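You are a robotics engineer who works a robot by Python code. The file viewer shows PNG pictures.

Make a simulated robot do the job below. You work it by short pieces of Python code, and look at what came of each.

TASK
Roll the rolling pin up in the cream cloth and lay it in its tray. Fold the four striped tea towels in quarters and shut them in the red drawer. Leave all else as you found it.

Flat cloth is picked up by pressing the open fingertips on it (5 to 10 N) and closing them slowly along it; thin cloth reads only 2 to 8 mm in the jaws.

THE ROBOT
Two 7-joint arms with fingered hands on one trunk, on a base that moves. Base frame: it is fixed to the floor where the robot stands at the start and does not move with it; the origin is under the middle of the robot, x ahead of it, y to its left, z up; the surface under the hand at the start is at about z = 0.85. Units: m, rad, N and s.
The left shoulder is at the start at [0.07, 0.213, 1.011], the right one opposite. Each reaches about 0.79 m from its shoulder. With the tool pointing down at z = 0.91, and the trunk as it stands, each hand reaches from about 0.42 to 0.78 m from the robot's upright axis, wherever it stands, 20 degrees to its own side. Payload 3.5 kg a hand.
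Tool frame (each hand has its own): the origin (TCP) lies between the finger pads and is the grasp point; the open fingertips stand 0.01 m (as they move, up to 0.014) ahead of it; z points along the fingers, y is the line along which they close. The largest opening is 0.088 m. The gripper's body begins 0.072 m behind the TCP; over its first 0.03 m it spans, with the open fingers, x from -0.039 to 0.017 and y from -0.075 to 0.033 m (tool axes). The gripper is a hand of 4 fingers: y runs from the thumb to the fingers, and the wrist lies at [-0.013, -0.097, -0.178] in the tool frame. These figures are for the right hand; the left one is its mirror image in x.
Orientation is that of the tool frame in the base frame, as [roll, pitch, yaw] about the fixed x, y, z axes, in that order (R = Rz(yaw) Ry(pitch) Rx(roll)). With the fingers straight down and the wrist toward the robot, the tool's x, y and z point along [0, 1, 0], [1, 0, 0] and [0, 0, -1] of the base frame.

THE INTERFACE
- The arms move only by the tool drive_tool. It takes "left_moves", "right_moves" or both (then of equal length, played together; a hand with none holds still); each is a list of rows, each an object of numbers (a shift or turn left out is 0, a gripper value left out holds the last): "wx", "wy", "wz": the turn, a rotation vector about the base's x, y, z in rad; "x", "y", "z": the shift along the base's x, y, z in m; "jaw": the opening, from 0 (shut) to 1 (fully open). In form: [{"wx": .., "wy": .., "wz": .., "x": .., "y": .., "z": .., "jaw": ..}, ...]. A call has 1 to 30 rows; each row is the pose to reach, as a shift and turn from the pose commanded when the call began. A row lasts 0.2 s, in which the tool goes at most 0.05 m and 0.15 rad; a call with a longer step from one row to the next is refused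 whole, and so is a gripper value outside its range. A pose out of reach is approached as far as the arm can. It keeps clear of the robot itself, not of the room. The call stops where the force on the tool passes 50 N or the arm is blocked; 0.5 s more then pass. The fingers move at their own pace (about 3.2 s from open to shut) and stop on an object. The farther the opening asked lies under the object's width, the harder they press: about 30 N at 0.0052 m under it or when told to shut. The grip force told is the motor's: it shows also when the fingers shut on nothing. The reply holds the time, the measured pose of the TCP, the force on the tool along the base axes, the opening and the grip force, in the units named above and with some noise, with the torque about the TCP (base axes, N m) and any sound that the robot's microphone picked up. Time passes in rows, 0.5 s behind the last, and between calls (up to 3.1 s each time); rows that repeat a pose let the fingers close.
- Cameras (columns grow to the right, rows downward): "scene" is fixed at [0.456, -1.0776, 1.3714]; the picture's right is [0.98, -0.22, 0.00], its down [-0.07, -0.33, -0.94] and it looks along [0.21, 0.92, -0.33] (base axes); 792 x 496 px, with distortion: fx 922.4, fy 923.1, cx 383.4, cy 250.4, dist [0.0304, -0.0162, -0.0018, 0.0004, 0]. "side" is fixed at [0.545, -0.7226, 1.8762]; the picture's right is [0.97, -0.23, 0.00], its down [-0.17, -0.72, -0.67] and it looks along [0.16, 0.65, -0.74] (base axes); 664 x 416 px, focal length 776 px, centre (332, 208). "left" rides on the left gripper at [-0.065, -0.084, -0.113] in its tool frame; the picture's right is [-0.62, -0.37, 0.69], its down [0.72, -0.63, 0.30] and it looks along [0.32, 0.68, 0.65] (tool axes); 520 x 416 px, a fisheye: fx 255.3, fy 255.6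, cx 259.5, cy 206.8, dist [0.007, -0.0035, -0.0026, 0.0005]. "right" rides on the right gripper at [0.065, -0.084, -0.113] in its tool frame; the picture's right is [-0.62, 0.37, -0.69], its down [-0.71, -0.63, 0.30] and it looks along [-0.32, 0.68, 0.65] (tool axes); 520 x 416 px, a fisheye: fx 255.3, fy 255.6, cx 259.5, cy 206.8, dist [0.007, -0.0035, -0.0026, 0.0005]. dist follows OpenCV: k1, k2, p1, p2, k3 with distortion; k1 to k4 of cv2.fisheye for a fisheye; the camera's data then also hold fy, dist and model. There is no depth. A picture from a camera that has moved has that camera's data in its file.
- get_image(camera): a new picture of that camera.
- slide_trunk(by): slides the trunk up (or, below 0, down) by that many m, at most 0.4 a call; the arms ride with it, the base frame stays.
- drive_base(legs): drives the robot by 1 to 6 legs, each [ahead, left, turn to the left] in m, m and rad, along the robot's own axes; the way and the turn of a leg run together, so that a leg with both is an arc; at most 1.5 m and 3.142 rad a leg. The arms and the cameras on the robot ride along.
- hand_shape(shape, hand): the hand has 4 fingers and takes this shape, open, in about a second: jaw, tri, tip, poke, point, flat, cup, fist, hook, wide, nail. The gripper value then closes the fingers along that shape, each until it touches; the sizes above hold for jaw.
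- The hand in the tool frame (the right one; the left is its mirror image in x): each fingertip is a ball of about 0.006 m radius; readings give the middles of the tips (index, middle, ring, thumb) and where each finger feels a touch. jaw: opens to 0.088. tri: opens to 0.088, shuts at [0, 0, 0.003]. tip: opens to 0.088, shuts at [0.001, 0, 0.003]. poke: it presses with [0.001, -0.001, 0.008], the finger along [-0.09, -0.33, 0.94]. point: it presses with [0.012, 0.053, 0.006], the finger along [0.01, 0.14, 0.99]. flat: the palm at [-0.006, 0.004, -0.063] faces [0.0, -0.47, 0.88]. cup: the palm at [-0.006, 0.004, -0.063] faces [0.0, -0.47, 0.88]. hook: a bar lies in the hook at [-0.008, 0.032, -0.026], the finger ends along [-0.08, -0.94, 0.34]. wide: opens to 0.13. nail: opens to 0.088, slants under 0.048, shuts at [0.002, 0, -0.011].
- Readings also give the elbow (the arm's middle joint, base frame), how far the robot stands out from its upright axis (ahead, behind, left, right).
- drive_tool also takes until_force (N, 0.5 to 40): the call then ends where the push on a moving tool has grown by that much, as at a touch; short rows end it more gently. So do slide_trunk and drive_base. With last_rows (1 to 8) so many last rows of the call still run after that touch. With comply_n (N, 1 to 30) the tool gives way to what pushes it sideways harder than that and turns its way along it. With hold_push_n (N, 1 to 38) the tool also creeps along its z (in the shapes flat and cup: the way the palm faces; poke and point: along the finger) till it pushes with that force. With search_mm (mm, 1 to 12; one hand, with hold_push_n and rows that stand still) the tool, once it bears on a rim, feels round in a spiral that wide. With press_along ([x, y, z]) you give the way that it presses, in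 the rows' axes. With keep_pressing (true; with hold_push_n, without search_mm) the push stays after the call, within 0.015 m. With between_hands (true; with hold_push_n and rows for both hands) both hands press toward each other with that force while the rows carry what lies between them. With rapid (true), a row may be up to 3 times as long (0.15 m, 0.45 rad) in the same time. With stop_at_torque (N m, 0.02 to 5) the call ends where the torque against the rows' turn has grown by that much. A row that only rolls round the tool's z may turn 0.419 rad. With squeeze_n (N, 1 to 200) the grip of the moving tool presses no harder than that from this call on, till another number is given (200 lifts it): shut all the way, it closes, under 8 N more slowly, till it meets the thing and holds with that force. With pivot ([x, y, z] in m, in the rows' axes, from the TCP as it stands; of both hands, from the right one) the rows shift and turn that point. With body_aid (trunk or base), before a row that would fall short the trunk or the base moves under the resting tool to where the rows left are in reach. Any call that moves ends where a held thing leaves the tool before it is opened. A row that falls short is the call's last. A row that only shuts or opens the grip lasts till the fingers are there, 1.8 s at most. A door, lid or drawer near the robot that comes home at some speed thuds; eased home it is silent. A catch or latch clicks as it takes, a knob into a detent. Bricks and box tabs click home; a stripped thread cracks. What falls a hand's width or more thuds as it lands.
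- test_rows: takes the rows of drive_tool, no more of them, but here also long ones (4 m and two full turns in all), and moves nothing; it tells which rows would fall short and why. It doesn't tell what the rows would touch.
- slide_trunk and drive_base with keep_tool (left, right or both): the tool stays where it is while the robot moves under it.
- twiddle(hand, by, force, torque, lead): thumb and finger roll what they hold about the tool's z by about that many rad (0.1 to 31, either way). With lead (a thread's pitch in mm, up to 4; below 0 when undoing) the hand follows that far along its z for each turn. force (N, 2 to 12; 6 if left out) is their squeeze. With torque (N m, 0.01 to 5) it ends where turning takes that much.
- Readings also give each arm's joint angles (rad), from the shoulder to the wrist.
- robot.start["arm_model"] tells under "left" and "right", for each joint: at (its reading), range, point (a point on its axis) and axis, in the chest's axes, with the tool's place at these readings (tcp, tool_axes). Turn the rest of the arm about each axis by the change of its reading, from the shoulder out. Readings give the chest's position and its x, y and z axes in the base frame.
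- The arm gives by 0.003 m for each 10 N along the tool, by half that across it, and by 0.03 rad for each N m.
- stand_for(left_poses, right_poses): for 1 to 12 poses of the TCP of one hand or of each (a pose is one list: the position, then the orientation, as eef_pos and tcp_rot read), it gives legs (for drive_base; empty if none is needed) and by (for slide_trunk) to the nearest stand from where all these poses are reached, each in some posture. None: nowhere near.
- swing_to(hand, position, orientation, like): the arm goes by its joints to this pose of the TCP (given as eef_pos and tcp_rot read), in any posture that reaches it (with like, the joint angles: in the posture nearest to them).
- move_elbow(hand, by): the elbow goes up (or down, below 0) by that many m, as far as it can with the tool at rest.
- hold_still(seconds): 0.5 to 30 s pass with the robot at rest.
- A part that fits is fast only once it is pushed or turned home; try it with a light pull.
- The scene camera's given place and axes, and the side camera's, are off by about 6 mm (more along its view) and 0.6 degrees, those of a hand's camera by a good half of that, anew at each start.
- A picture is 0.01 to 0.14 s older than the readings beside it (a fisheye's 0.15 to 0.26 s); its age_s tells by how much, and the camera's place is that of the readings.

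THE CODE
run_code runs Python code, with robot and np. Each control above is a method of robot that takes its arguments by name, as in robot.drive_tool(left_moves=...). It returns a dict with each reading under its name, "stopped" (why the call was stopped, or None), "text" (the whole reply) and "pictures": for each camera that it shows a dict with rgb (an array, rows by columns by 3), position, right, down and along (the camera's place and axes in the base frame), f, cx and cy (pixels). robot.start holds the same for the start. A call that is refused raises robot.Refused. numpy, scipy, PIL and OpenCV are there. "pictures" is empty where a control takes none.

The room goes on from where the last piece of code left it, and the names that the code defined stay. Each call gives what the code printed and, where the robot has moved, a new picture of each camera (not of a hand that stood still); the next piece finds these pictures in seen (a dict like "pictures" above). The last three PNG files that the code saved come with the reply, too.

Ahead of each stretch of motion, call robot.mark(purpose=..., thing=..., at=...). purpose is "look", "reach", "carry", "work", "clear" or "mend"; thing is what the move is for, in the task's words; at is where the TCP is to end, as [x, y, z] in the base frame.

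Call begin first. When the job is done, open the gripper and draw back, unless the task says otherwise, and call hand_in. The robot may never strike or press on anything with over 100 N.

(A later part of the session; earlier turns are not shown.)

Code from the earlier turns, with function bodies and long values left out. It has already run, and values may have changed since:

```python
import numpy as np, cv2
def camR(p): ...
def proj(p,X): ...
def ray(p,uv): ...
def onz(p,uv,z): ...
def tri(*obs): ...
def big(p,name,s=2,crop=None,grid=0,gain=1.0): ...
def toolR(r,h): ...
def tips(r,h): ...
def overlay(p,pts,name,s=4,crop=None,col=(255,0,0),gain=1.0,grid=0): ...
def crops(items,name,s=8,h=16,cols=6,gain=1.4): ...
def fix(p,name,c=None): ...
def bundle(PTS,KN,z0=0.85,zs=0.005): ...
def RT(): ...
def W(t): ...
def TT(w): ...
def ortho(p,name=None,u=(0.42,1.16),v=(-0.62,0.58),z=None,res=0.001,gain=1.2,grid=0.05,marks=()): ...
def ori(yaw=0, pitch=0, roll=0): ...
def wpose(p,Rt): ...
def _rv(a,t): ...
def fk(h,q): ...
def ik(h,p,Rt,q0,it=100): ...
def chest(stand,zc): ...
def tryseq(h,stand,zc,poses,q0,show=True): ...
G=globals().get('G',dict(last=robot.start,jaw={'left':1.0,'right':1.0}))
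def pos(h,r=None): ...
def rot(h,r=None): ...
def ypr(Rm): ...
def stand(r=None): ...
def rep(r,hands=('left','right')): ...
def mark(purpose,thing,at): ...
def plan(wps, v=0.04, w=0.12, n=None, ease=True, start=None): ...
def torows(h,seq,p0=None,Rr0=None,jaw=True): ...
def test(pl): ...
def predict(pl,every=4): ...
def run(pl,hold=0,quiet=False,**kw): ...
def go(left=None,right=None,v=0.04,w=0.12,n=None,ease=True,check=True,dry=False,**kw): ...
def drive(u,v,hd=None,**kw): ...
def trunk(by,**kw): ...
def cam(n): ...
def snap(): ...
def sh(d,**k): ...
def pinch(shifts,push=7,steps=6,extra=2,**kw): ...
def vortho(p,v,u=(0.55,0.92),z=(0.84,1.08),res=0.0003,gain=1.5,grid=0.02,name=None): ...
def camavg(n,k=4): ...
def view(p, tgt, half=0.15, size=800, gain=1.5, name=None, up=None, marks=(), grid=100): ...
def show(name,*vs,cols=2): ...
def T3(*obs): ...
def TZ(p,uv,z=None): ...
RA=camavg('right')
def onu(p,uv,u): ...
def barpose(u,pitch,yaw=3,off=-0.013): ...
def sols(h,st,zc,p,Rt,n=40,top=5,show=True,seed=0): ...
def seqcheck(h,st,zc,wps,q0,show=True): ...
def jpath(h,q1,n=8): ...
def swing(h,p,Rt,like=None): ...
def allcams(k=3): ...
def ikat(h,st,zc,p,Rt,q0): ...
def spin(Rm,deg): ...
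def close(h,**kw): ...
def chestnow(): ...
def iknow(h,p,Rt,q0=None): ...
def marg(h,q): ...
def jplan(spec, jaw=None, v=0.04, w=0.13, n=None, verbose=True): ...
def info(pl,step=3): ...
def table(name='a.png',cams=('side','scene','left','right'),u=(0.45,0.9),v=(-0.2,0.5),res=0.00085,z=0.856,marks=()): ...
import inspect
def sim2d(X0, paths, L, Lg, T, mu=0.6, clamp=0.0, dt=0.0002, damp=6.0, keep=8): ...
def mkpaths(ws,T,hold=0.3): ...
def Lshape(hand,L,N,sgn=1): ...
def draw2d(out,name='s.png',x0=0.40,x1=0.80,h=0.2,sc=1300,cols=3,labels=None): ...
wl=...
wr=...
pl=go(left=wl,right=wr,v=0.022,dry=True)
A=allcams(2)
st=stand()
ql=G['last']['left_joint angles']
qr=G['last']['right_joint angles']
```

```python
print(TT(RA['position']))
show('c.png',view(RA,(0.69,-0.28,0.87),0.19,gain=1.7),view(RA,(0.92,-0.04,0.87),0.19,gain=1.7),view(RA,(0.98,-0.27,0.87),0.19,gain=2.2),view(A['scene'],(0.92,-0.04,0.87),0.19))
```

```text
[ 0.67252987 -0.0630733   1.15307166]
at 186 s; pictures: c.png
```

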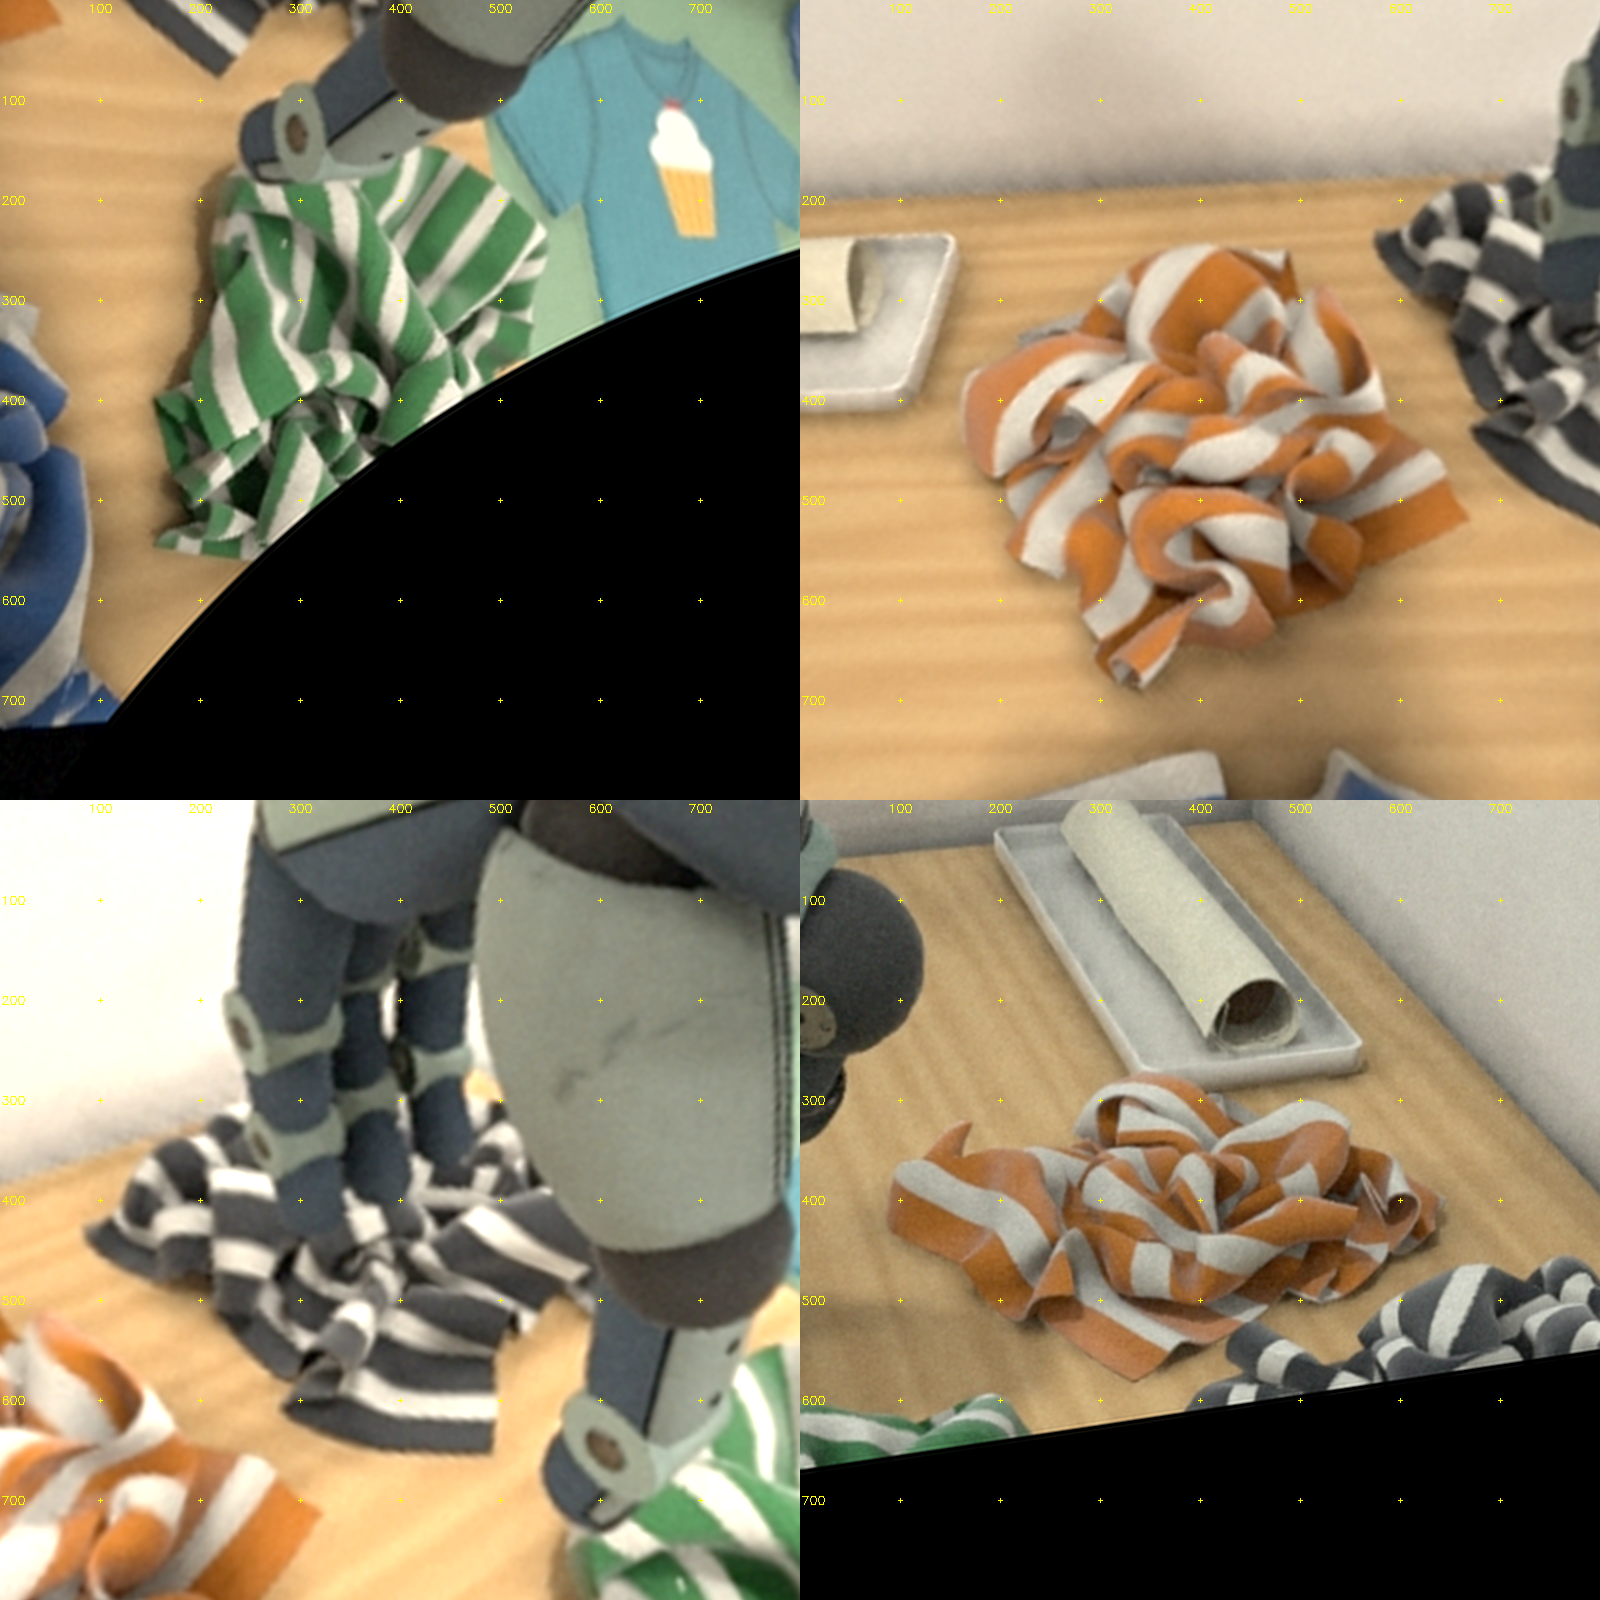

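```python
wl=[((0.657,0.341,0.879),ori(2,-1,0),0.0),((0.672,0.343,0.879),ori(2,0,0),0.12),((0.690,0.347,0.882),ori(2,0,0),0.36)]
wr=[((0.690,-0.089,0.879),ori(127,0,0),0.0),((0.704,-0.094,0.879),ori(127,0,0),0.12),((0.722,-0.103,0.882),ori(127,0,0),0.36)]
mark('clear','blue striped tea towel',(0.722,-0.103,0.882))
r=go(left=wl,right=wr,n=9)
wl=[((0.70,0.335,0.94),ori(-10,0,0),0.45),((0.66,0.22,0.985),ori(-55,0,0),0.65),((0.625,0.135,0.955),ori(-84,0,0),0.80)]
wr=[((0.735,-0.115,0.945),ori(112,0,0),0.45),((0.765,-0.15,0.995),ori(65,0,0),0.6),((0.80,-0.175,0.985),ori(25,0,0),0.70)]
pl=go(left=wl,right=wr,dry=True); info(pl)
```

```text
t=188.7 stopped: None | stand [ 0.127  0.038 11.715] zc 1.202
   * left joints allow a turn about the tool's z of : [1.396, -1.571]
   * right joints allow a turn about the tool's z of : [3.84, -0.524]
   left [0.6888 0.3486 0.8818] ypr [ 2.1 -0.   0. ] w 0.032 g 0.1 F [-0.1 -0.2  0.1] elb [0.41 0.38 1.3 ] q [ 2.    0.25  0.27  1.52  0.12  0.14 -0.41]
   right [ 0.7214 -0.1041  0.8811] ypr [126.5  -0.1  -0.1] w 0.0294 g 0.0 F [-0.5  0.6 -0.6] elb [ 0.53 -0.2   1.2 ] q [ 1.66  0.39  0.58  0.74  0.47 -1.34 -2.65]
16 rows ['every row is in reach']
  predict left max err 0.0002 elbow max v 0.380 end [0.42 0.31 1.32] q [ 2.09  0.02  0.33  1.44 -0.42 -0.59 -1.27]
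  predict right max err 0.0001 elbow max v -0.205 end [ 0.47 -0.34  1.24] q [ 1.83  0.94  1.2   1.34  0.81 -0.06 -1.34]
16 rows ['every row is in reach']
  predict left max err 0.0002 elbow max v 0.380 end [0.42 0.31 1.32] q [ 2.09  0.02  0.33  1.44 -0.42 -0.59 -1.27]
  predict right max err 0.0001 elbow max v -0.205 end [ 0.47 -0.34  1.24] q [ 1.83  0.94  1.2   1.34  0.81 -0.06 -1.34]
   left [0.7  0.33 0.95] [0.69 0.28 0.97] [0.66 0.23 0.98] [0.65 0.18 0.98] [0.63 0.14 0.96]
   right [ 0.74 -0.12  0.95] [ 0.75 -0.13  0.98] [ 0.76 -0.15  0.99] [ 0.78 -0.16  0.99] [ 0.8  -0.17  0.99]
   gap [0.454, 0.453, 0.45, 0.443, 0.433, 0.422, 0.41, 0.399, 0.389, 0.381, 0.375, 0.369, 0.364, 0.361, 0.358, 0.357]
at 189 s; pictures: scene, right, left, side
```

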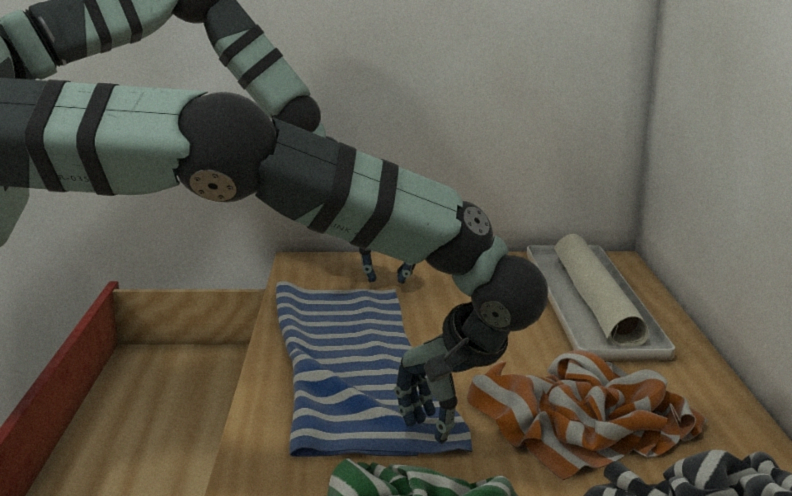

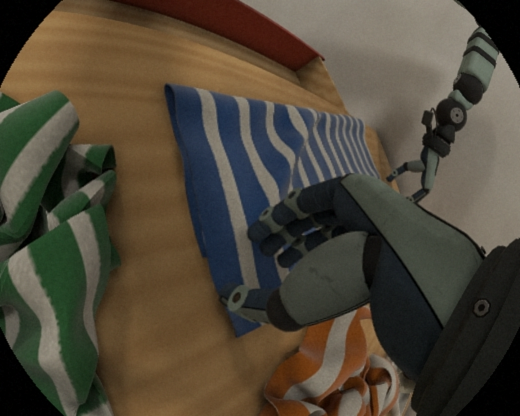

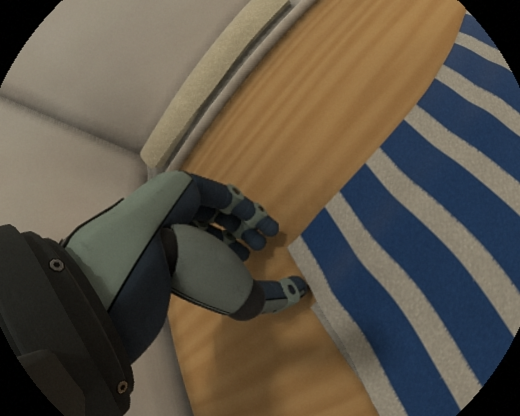

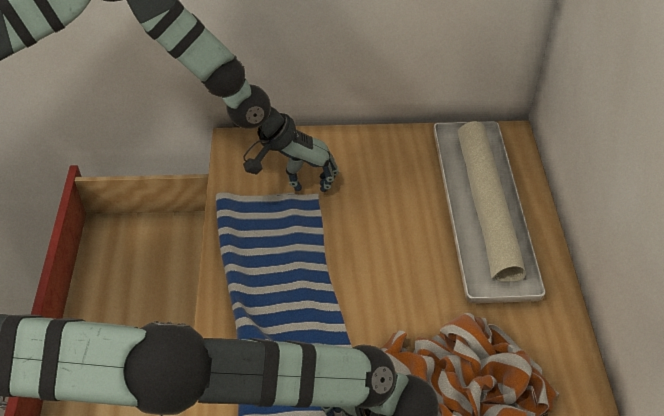

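```python
A=allcams(2)
table(u=(0.45,0.80),v=(-0.2,0.45),res=0.0008,z=0.858)
show('c.png',view(A['left'],(0.63,0.32,0.86),0.11),view(A['right'],(0.66,-0.10,0.86),0.12),view(A['scene'],(0.61,0.12,0.86),0.15),view(A['scene'],(0.66,-0.10,0.86),0.12))
```

```text
at 189 s; pictures: a.png, c.png
```

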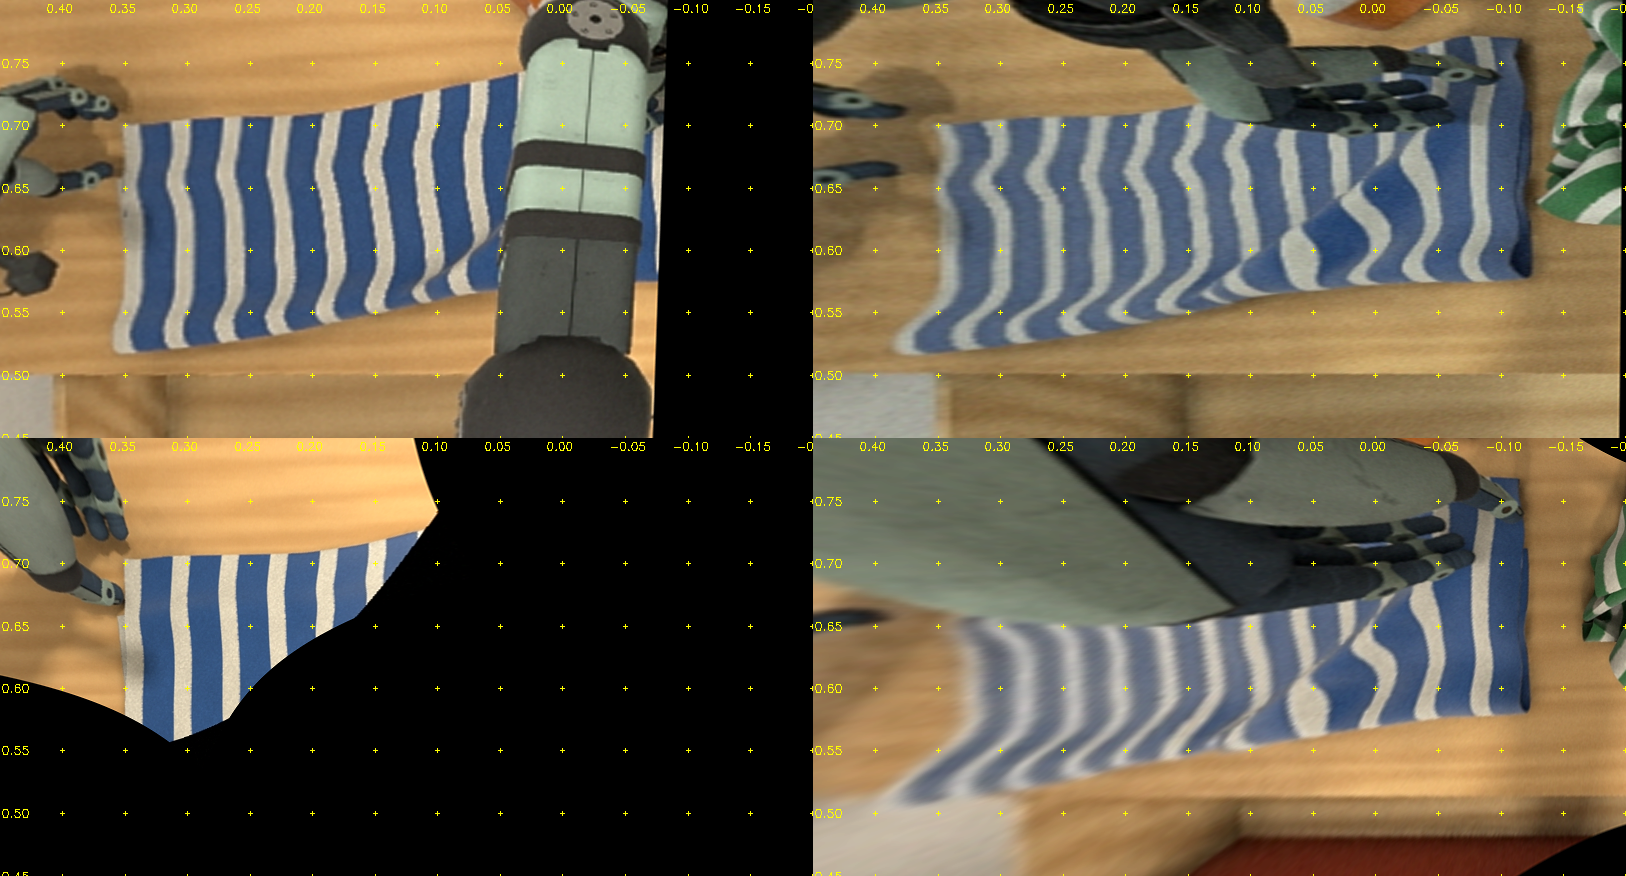

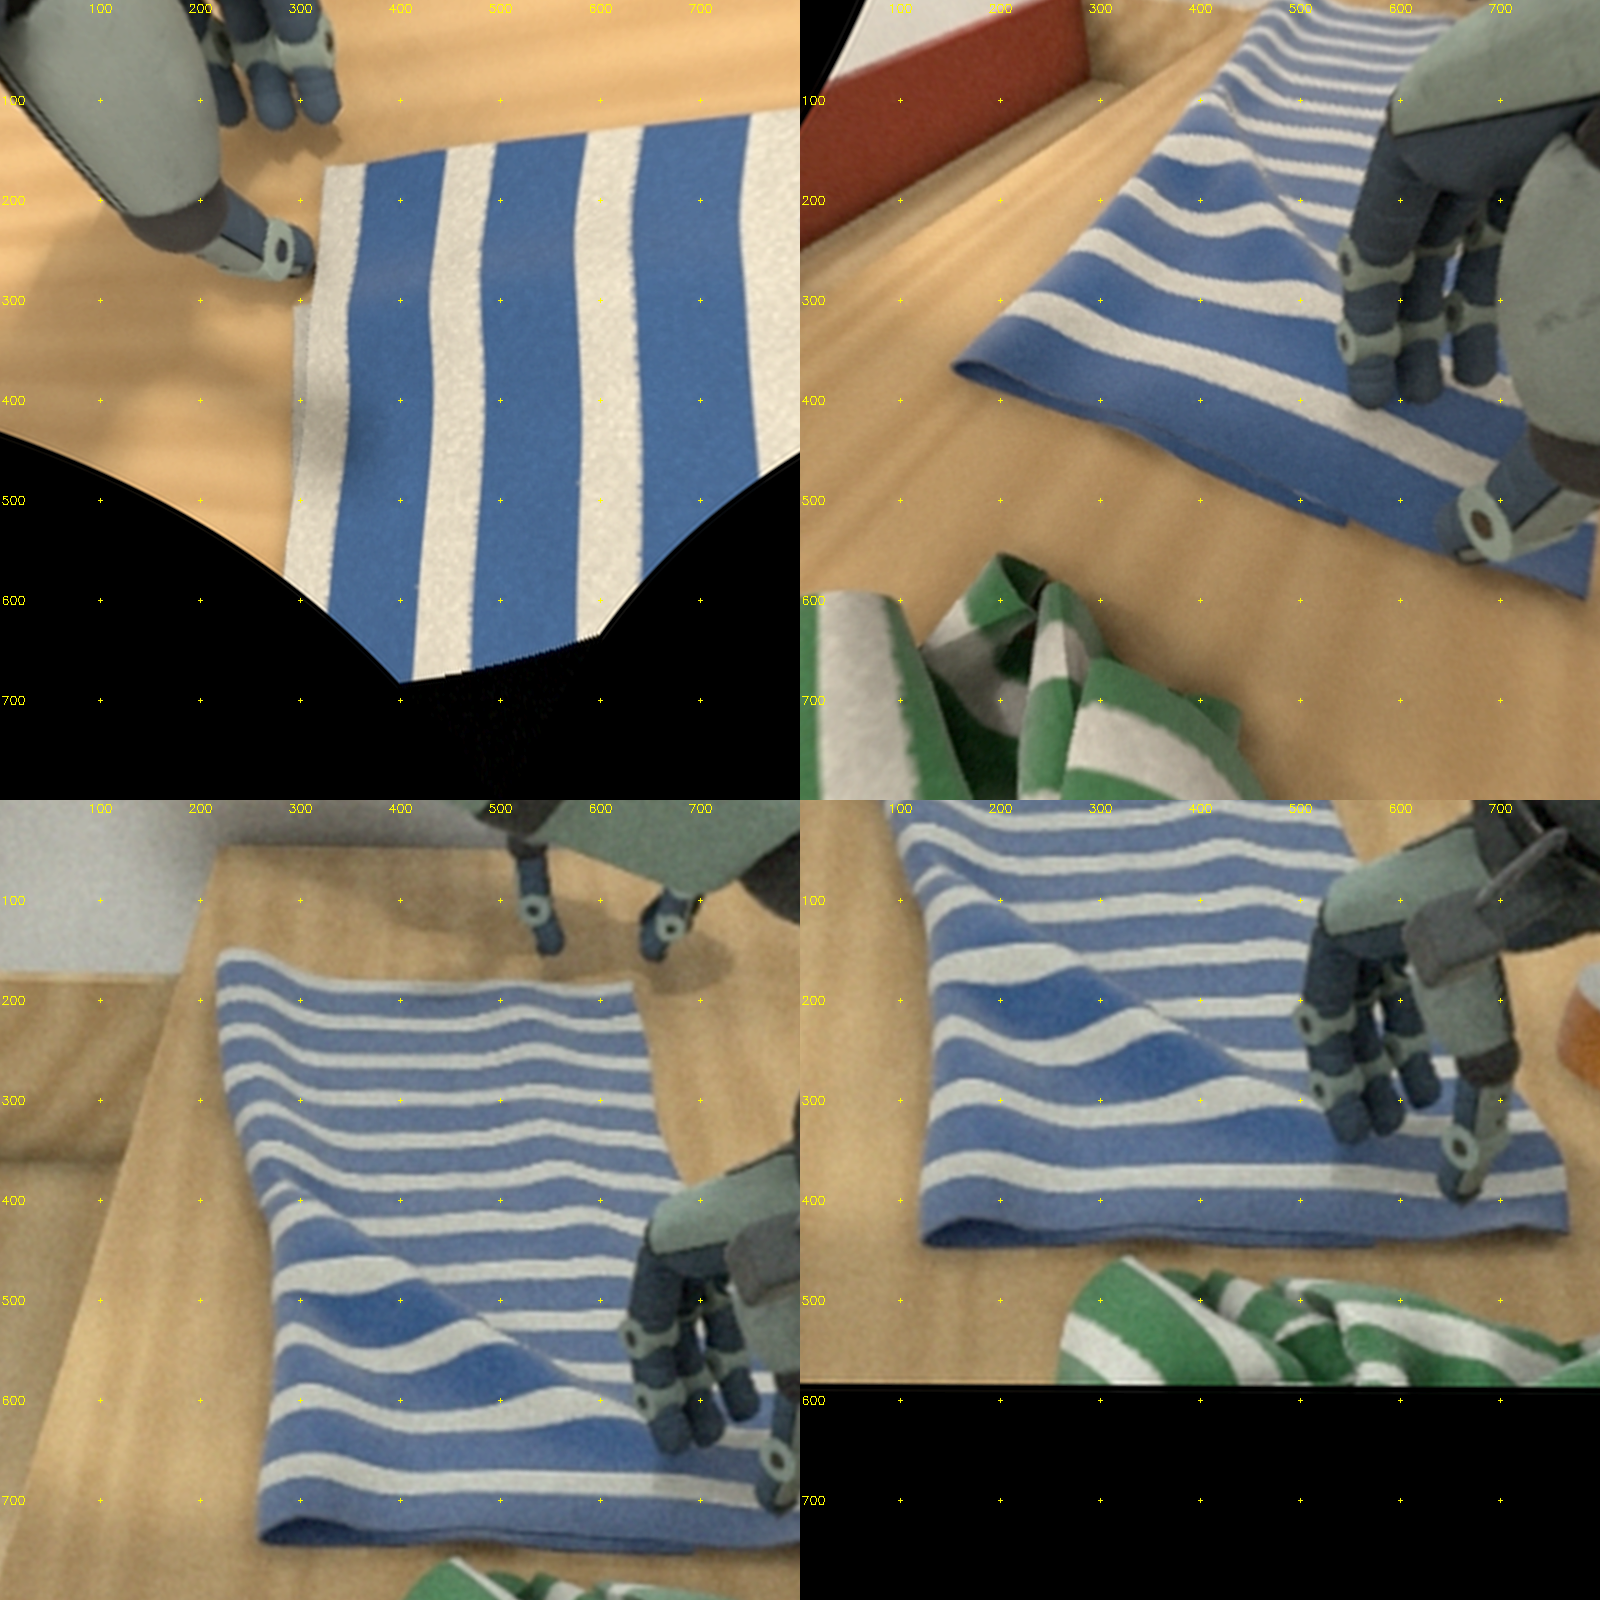

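```python
wl=[((0.66,0.33,0.90),ori(-8,0,0),0.25),((0.605,0.297,0.89),ori(-25,1,0),0.15),((0.590,0.29,0.8685),ori(-30,1,0),0.15)]
wr=[((0.70,-0.095,0.90),ori(118,0,0),0.25),((0.662,-0.076,0.89),ori(100,1,0),0.15),((0.652,-0.072,0.8655),ori(95,1,0),0.15)]
mark('mend','blue striped tea towel',(0.59,-0.08,0.865))
r=go(left=wl,right=wr,v=0.03)
n=9
r=robot.drive_tool(left_moves=[sh((0,0,0))]*2+[sh(np.array((-0.046,0.002,0))*(i+1)/n) for i in range(n)],right_moves=[sh((0,0,0))]*2+[sh(np.array((-0.062,-0.008,0))*(i+1)/n) for i in range(n)],hold_push_n=3); rep(r)
```

```text
t=190.4 stopped: None | stand [ 0.127  0.038 11.715] zc 1.203
   * left joints allow a turn about the tool's z of : [3.316, -4.538]
   * right joints allow a turn about the tool's z of : [5.236, -2.269]
   left [0.591  0.29   0.8681] ypr [-29.9   1.2   0.2] w 0.0112 g 0.1 F [-0.   0.1  0.2] elb [0.39 0.41 1.31] q [ 2.06  0.36  0.16  1.87 -0.25  0.19 -1.03]
   right [ 0.6515 -0.0711  0.8664] ypr [95.3  1.1 -0.1] w 0.0112 g 0.1 F [-1.1  0.6 -0.3] elb [ 0.49 -0.32  1.22] q [ 1.73  0.84  0.89  1.54  0.46 -0.55 -2.15]
t=193.1 stopped: None | stand [ 0.127  0.038 11.715] zc 1.203
   * left joints allow a turn about the tool's z of : [2.793, -4.712]
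   * right joints allow a turn about the tool's z of : [1.396, -2.094]
   left [0.5438 0.2924 0.8638] ypr [-29.8   1.1   0.2] w 0.0116 g 0.0 F [0.1 0.  0.4] elb [0.38 0.42 1.31] q [ 2.09  0.42  0.1   2.03 -0.3   0.29 -1.13]
   right [ 0.5889 -0.0785  0.8628] ypr [95.3  1.  -0.1] w 0.0129 g 0.2 F [0.5 0.8 3.1] elb [ 0.46 -0.35  1.22] q [ 1.78  0.98  0.84  1.82  0.46 -0.38 -2.15]
at 193 s; pictures: scene, right, left, side
```

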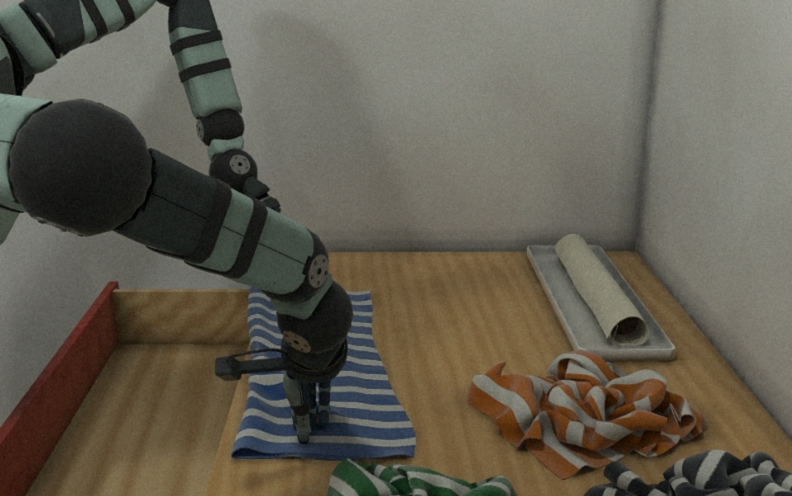

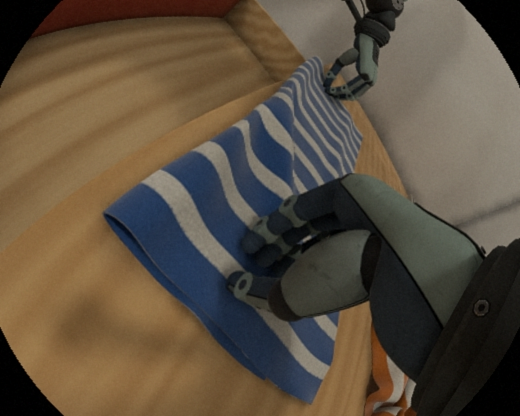

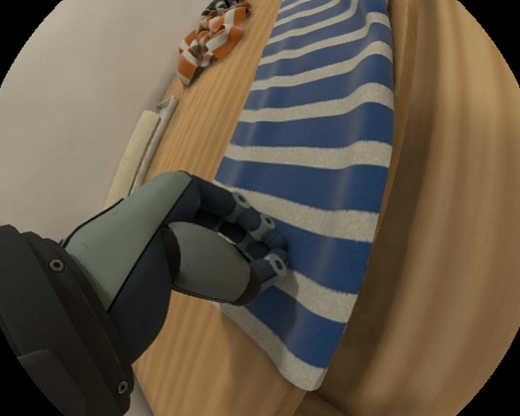

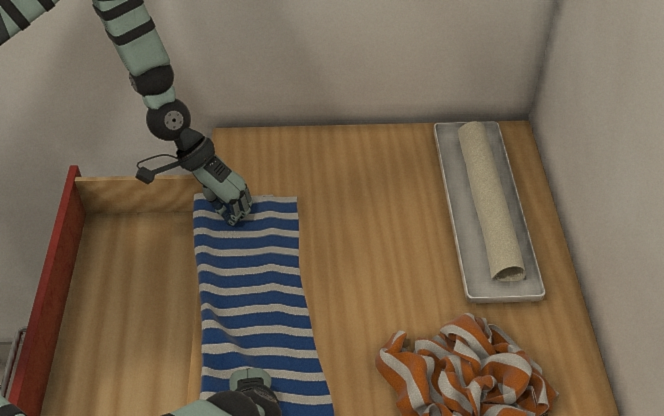

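```python
A=allcams(2)
table(u=(0.45,0.80),v=(-0.2,0.45),res=0.0008,z=0.858)
show('c.png',view(A['side'],(0.60,0.25,0.86),0.15),view(A['right'],(0.64,-0.08,0.86),0.12),view(A['scene'],(0.59,0.22,0.86),0.15),view(A['scene'],(0.63,-0.10,0.86),0.12))
```

```text
at 193 s; pictures: a.png, c.png
```

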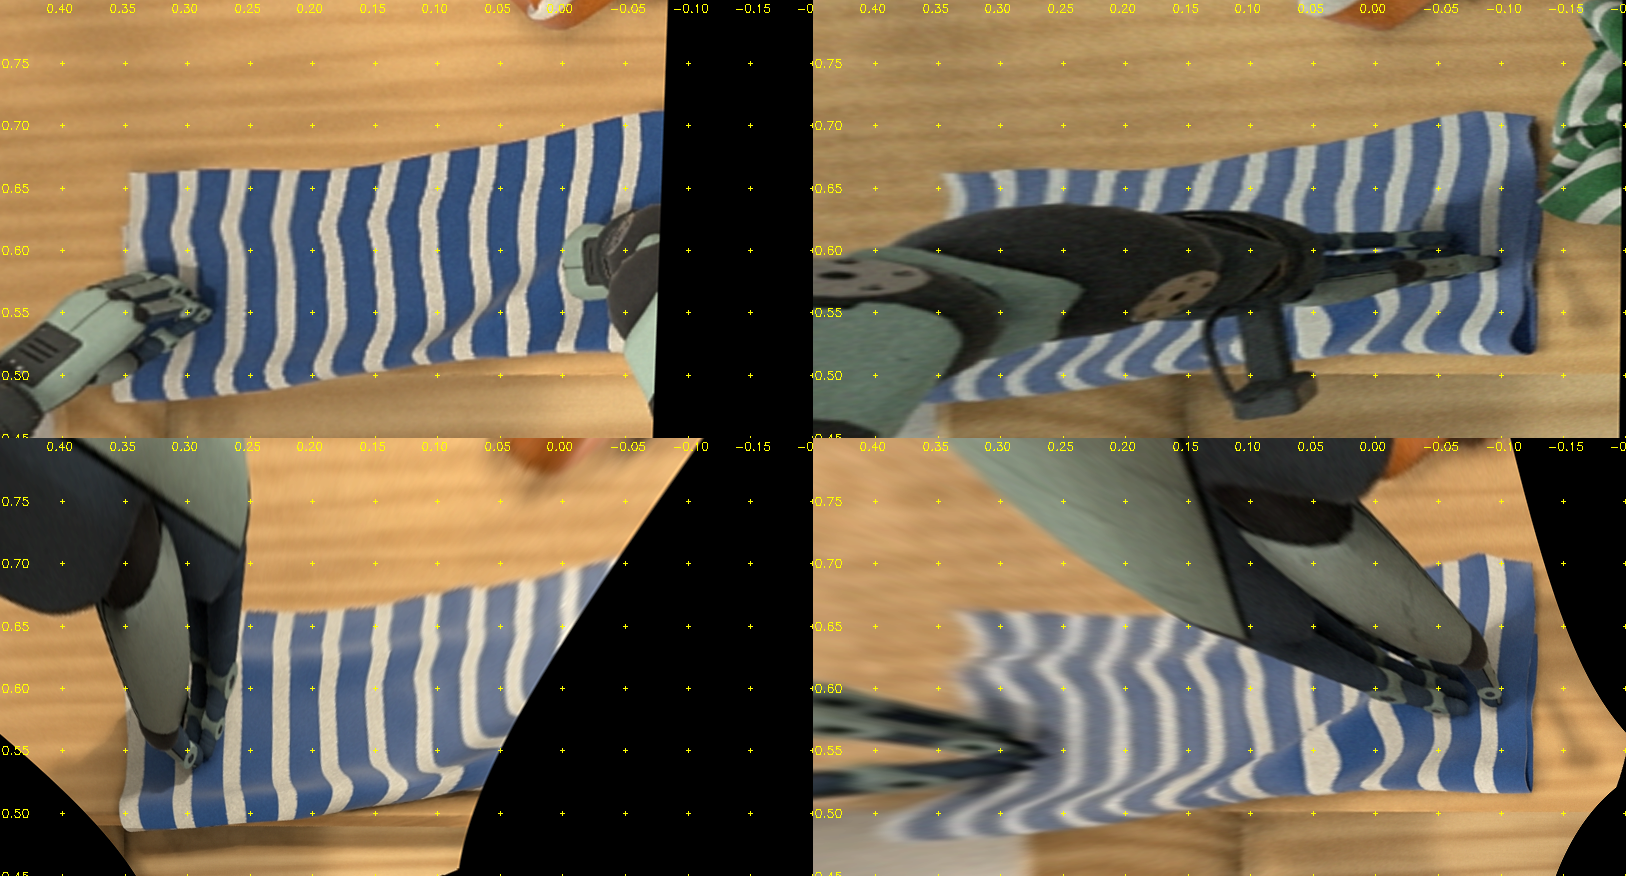

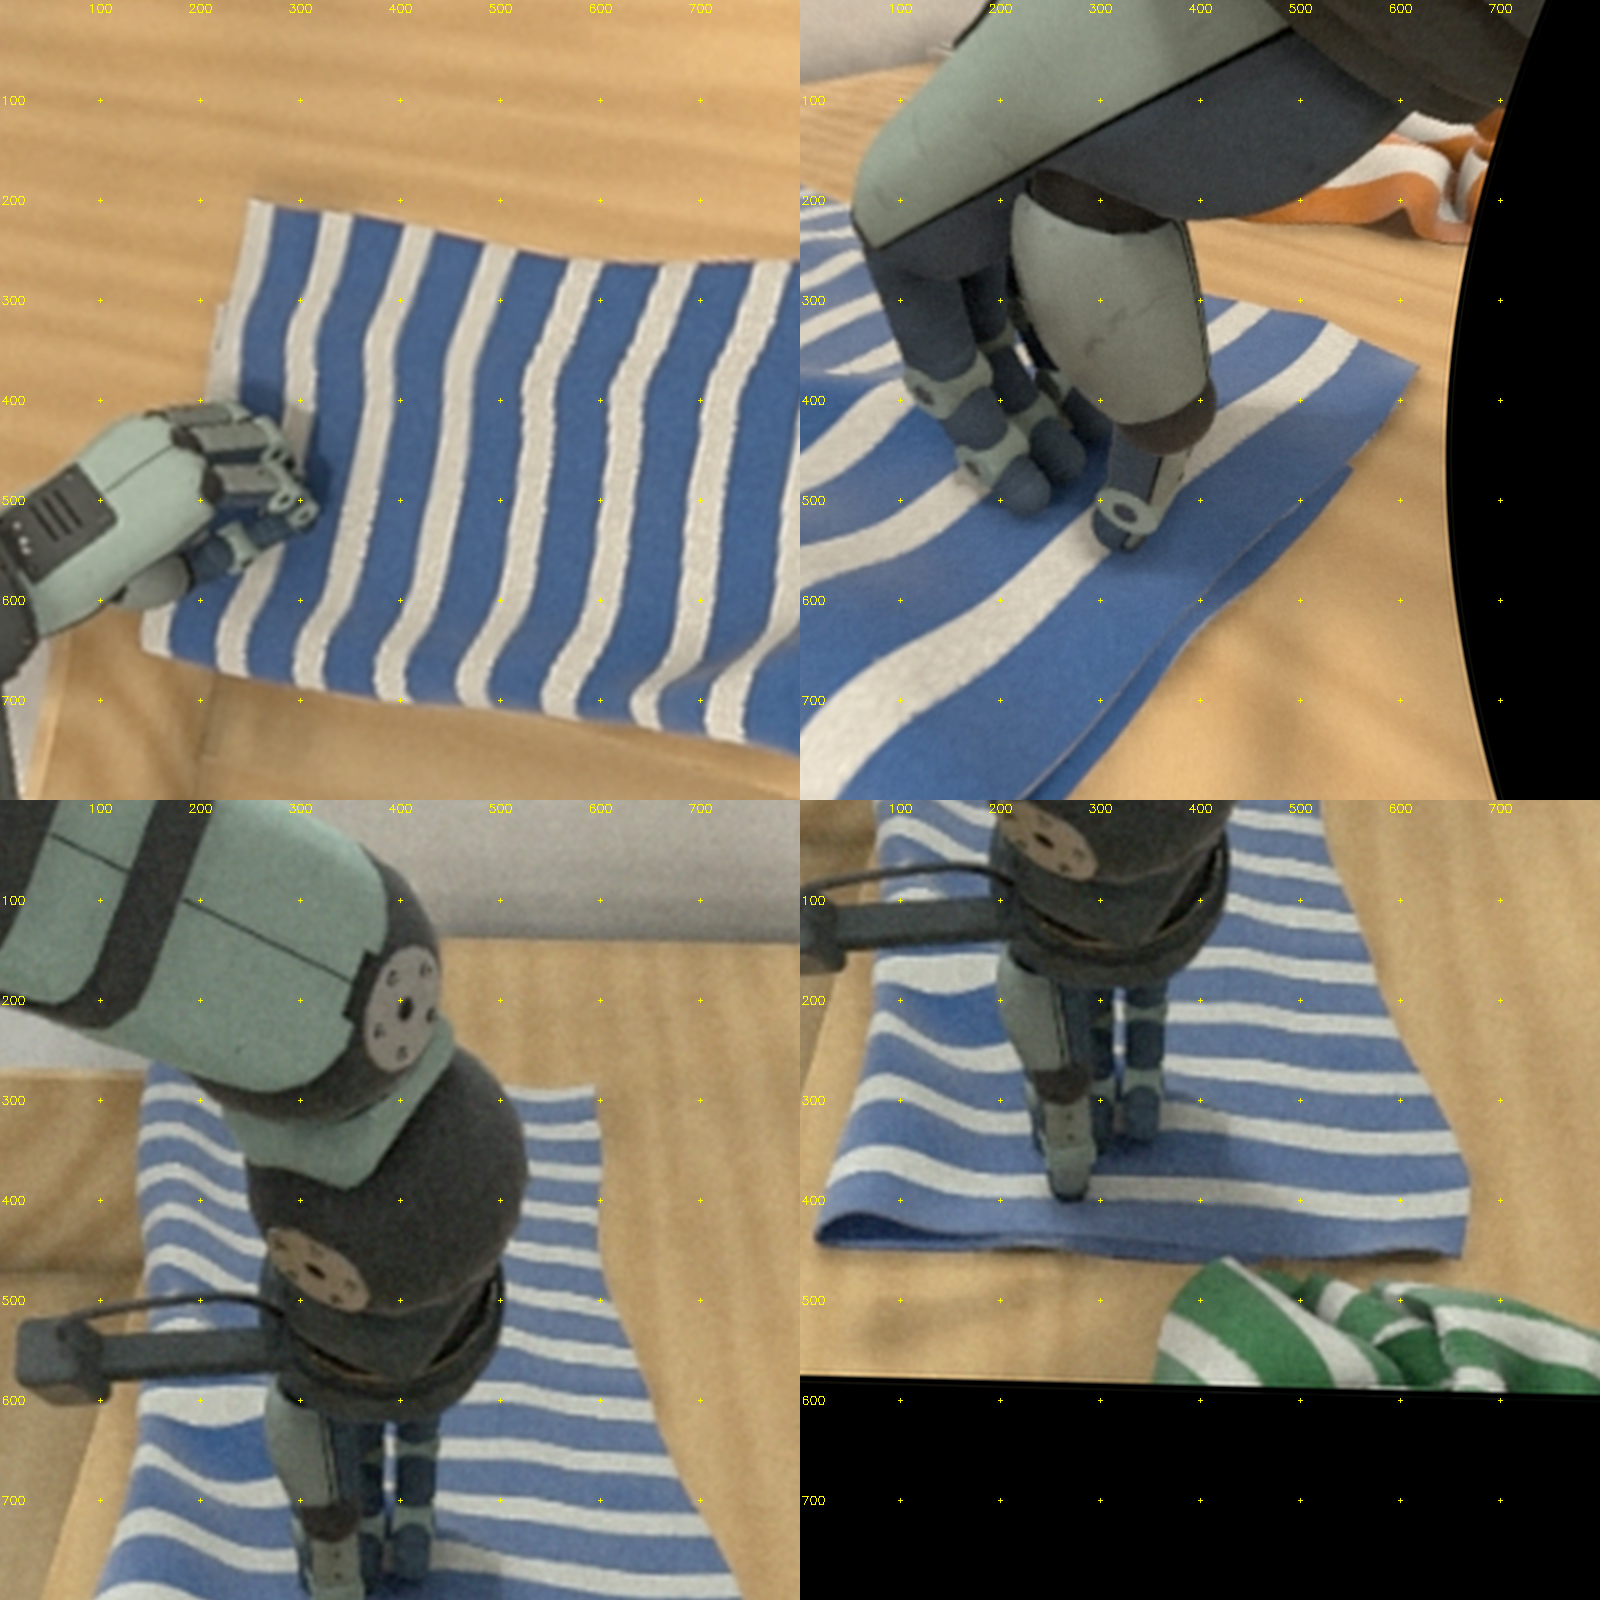

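```python
arc=[(0.485,0.135),(0.535,0.129),(0.6,0.089),(0.638,0.023)]
tri_=[(0.492,0.14),(0.545,0.08),(0.597,0.035),(0.642,0.015)]
low=[(0.487,0.105),(0.52,0.05),(0.565,0.02),(0.61,0.002)]
cases=[(w,L,Lg) for w,L in ((arc,0.31),(tri_,0.31),(low,0.272)) for Lg in (0.016,0.022,0.03)]
N=24
# settle first in the L shape with hem at .662
X0=np.array([Lshape((0.662-(L-w[0][1])-0.012,w[0][1]),L,N) for w,L,Lg in cases])
o=sim2d(X0,lambda t:np.tile(X0[None,:,0],(len(t),1,1)),[c[1] for c in cases],[c[2] for c in cases],0.8,damp=20)
X0=o[-1].copy(); X0[...,0]+=0.662-X0[:,-1:,0]
ws=[[tuple(X0[i,0])]+list(c[0][1:]) for i,c in enumerate(cases)]
out=sim2d(X0,mkpaths(ws,2.4),[c[1] for c in cases],[c[2] for c in cases],2.4,clamp=1.0)
draw2d([X0]+out,labels=['L %.3f Lg %.3f spine %.3f hem %.3f'%(c[1],c[2],out[-1][i,:,0].min(),out[-1][i,-1,0]) for i,c in enumerate(cases)])
print(TZ(view(A['side'],(0.60,0.25,0.86),0.15),(250,201),0.857),TZ(view(A['side'],(0.60,0.25,0.86),0.15),(218,305),0.855))
vr=view(A['right'],(0.64,-0.08,0.86),0.12); print(TZ(vr,(618,368),0.856),TZ(vr,(553,468),0.855),TZ(vr,(520,318),0.86))
```

```text
[0.6613 0.347  0.857 ] [0.6186 0.3552 0.855 ]
[ 0.7018 -0.1243  0.856 ] [ 0.6468 -0.1278  0.855 ] [ 0.7043 -0.0856  0.86  ]
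at 193 s; pictures: s.png
```

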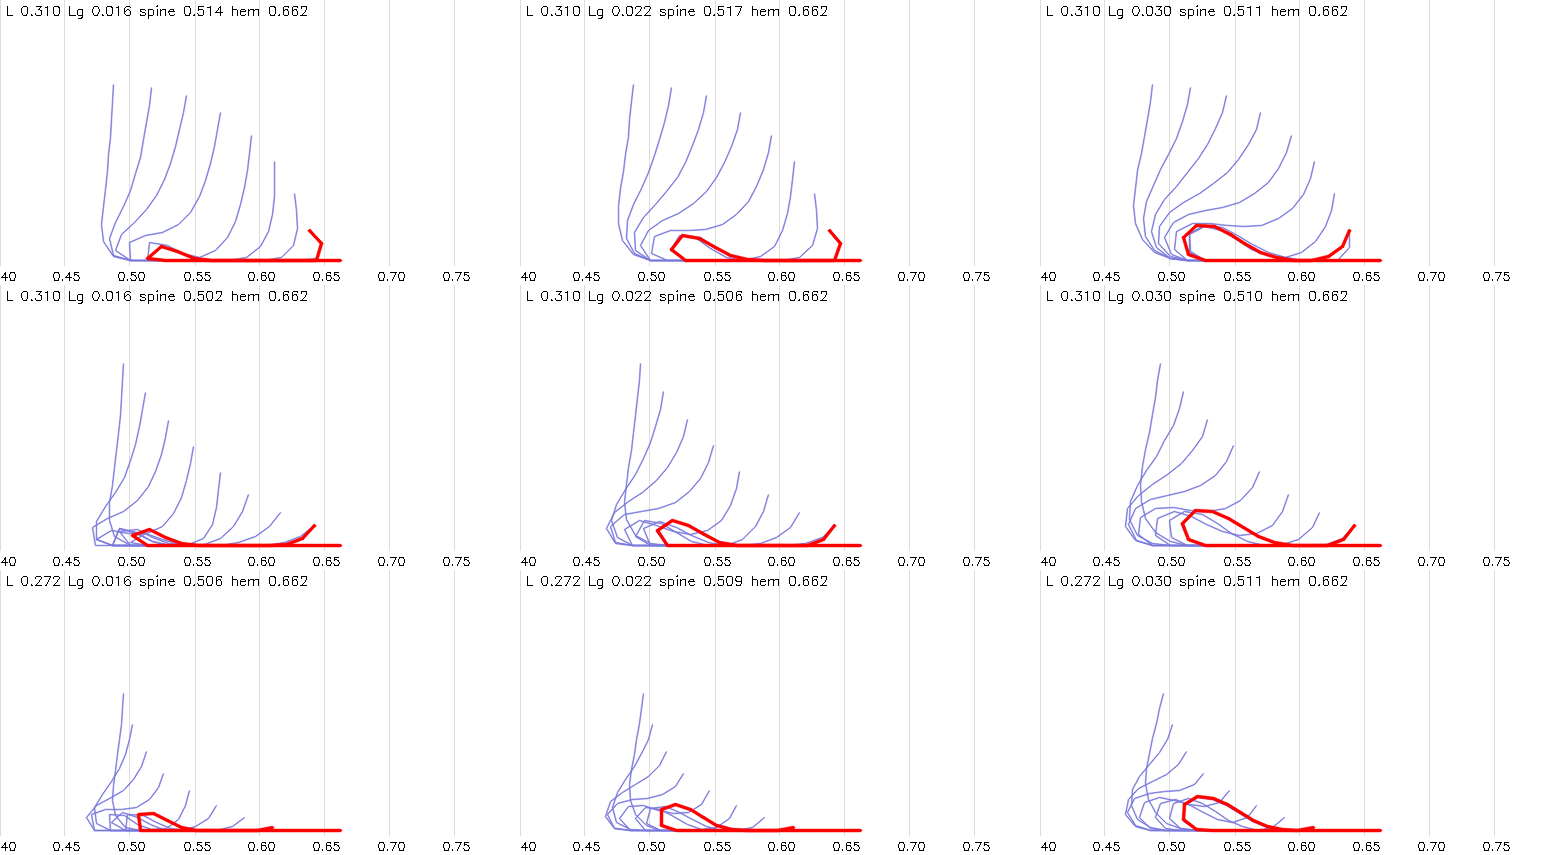

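```python
wl=[((0.56,0.297,0.89),ori(-24,1,0),0.25),((0.615,0.317,0.892),ori(-4,1,0),0.5),((0.6285,0.321,0.866),ori(0,1,0),0.505)]
wr=[((0.60,-0.082,0.895),ori(78,1,0),0.25),((0.655,-0.096,0.895),ori(14,1,0),0.54),((0.668,-0.098,0.8635),ori(3,1,0),0.54)]
mark('mend','blue striped tea towel',(0.668,-0.098,0.863))
r=go(left=wl,right=wr,v=0.035,w=0.135)
```

```text
t=196.2 stopped: None | stand [ 0.127  0.038 11.715] zc 1.205
   * left joints allow a turn about the tool's z of : [2.793, -1.92]
   * right joints allow a turn about the tool's z of : [3.84, -4.014]
   left [0.6283 0.3205 0.8663] ypr [ 0.2  1.2 -0.2] w 0.0439 g 0.1 F [ 0.4 -1.   1.4] elb [0.4  0.38 1.31] q [ 2.03  0.27  0.24  1.8   0.07  0.39 -0.43]
   right [ 0.668  -0.099   0.8634] ypr [2.8 1.  0.3] w 0.0465 g 0.0 F [-0.3  0.6  2.5] elb [ 0.49 -0.32  1.22] q [ 1.71  0.86  0.96  1.96  0.76  0.7  -0.49]
at 196 s; pictures: scene, right, left, side
```

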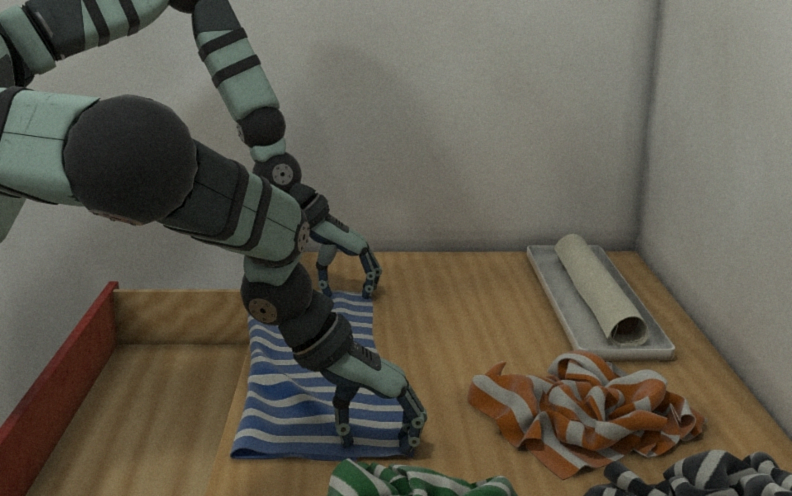

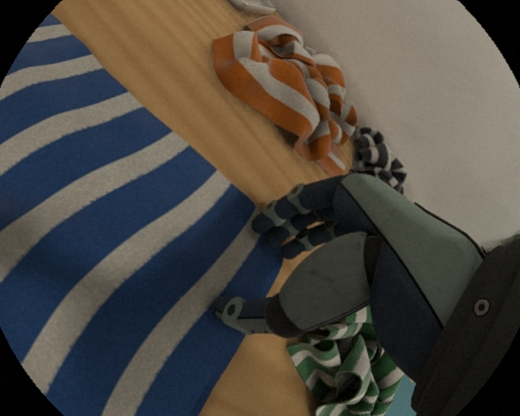

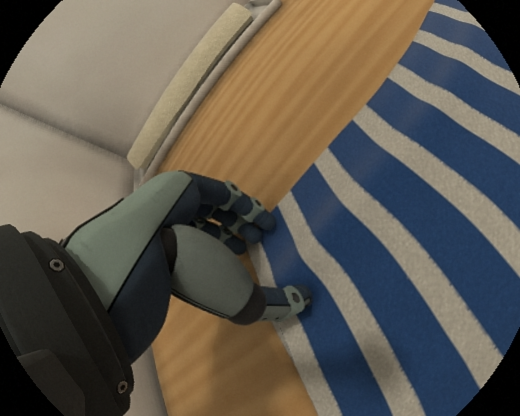

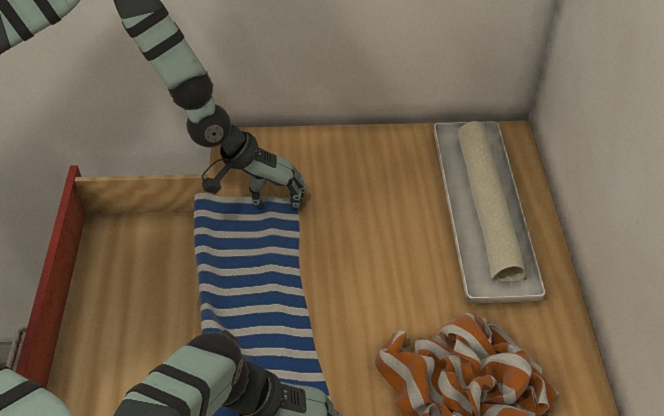

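```python
A=allcams(2)
r=G['last']
for h in ('left','right'): print(h,TT(tips(r,h)).round(4))
show('c.png',view(A['left'],(0.63,0.32,0.86),0.07),view(A['right'],(0.668,-0.10,0.86),0.07),view(A['side'],(0.63,0.32,0.86),0.07),view(A['scene'],(0.668,-0.10,0.86),0.07))
```

```text
left [[0.6567 0.3157 0.8639]
 [0.6551 0.3299 0.8641]
 [0.657  0.3433 0.8673]
 [0.5996 0.3198 0.8633]]
right [[ 0.6968 -0.0925  0.861 ]
 [ 0.6967 -0.1071  0.8604]
 [ 0.6988 -0.1199  0.864 ]
 [ 0.6374 -0.1014  0.8608]]
at 196 s; pictures: c.png
```

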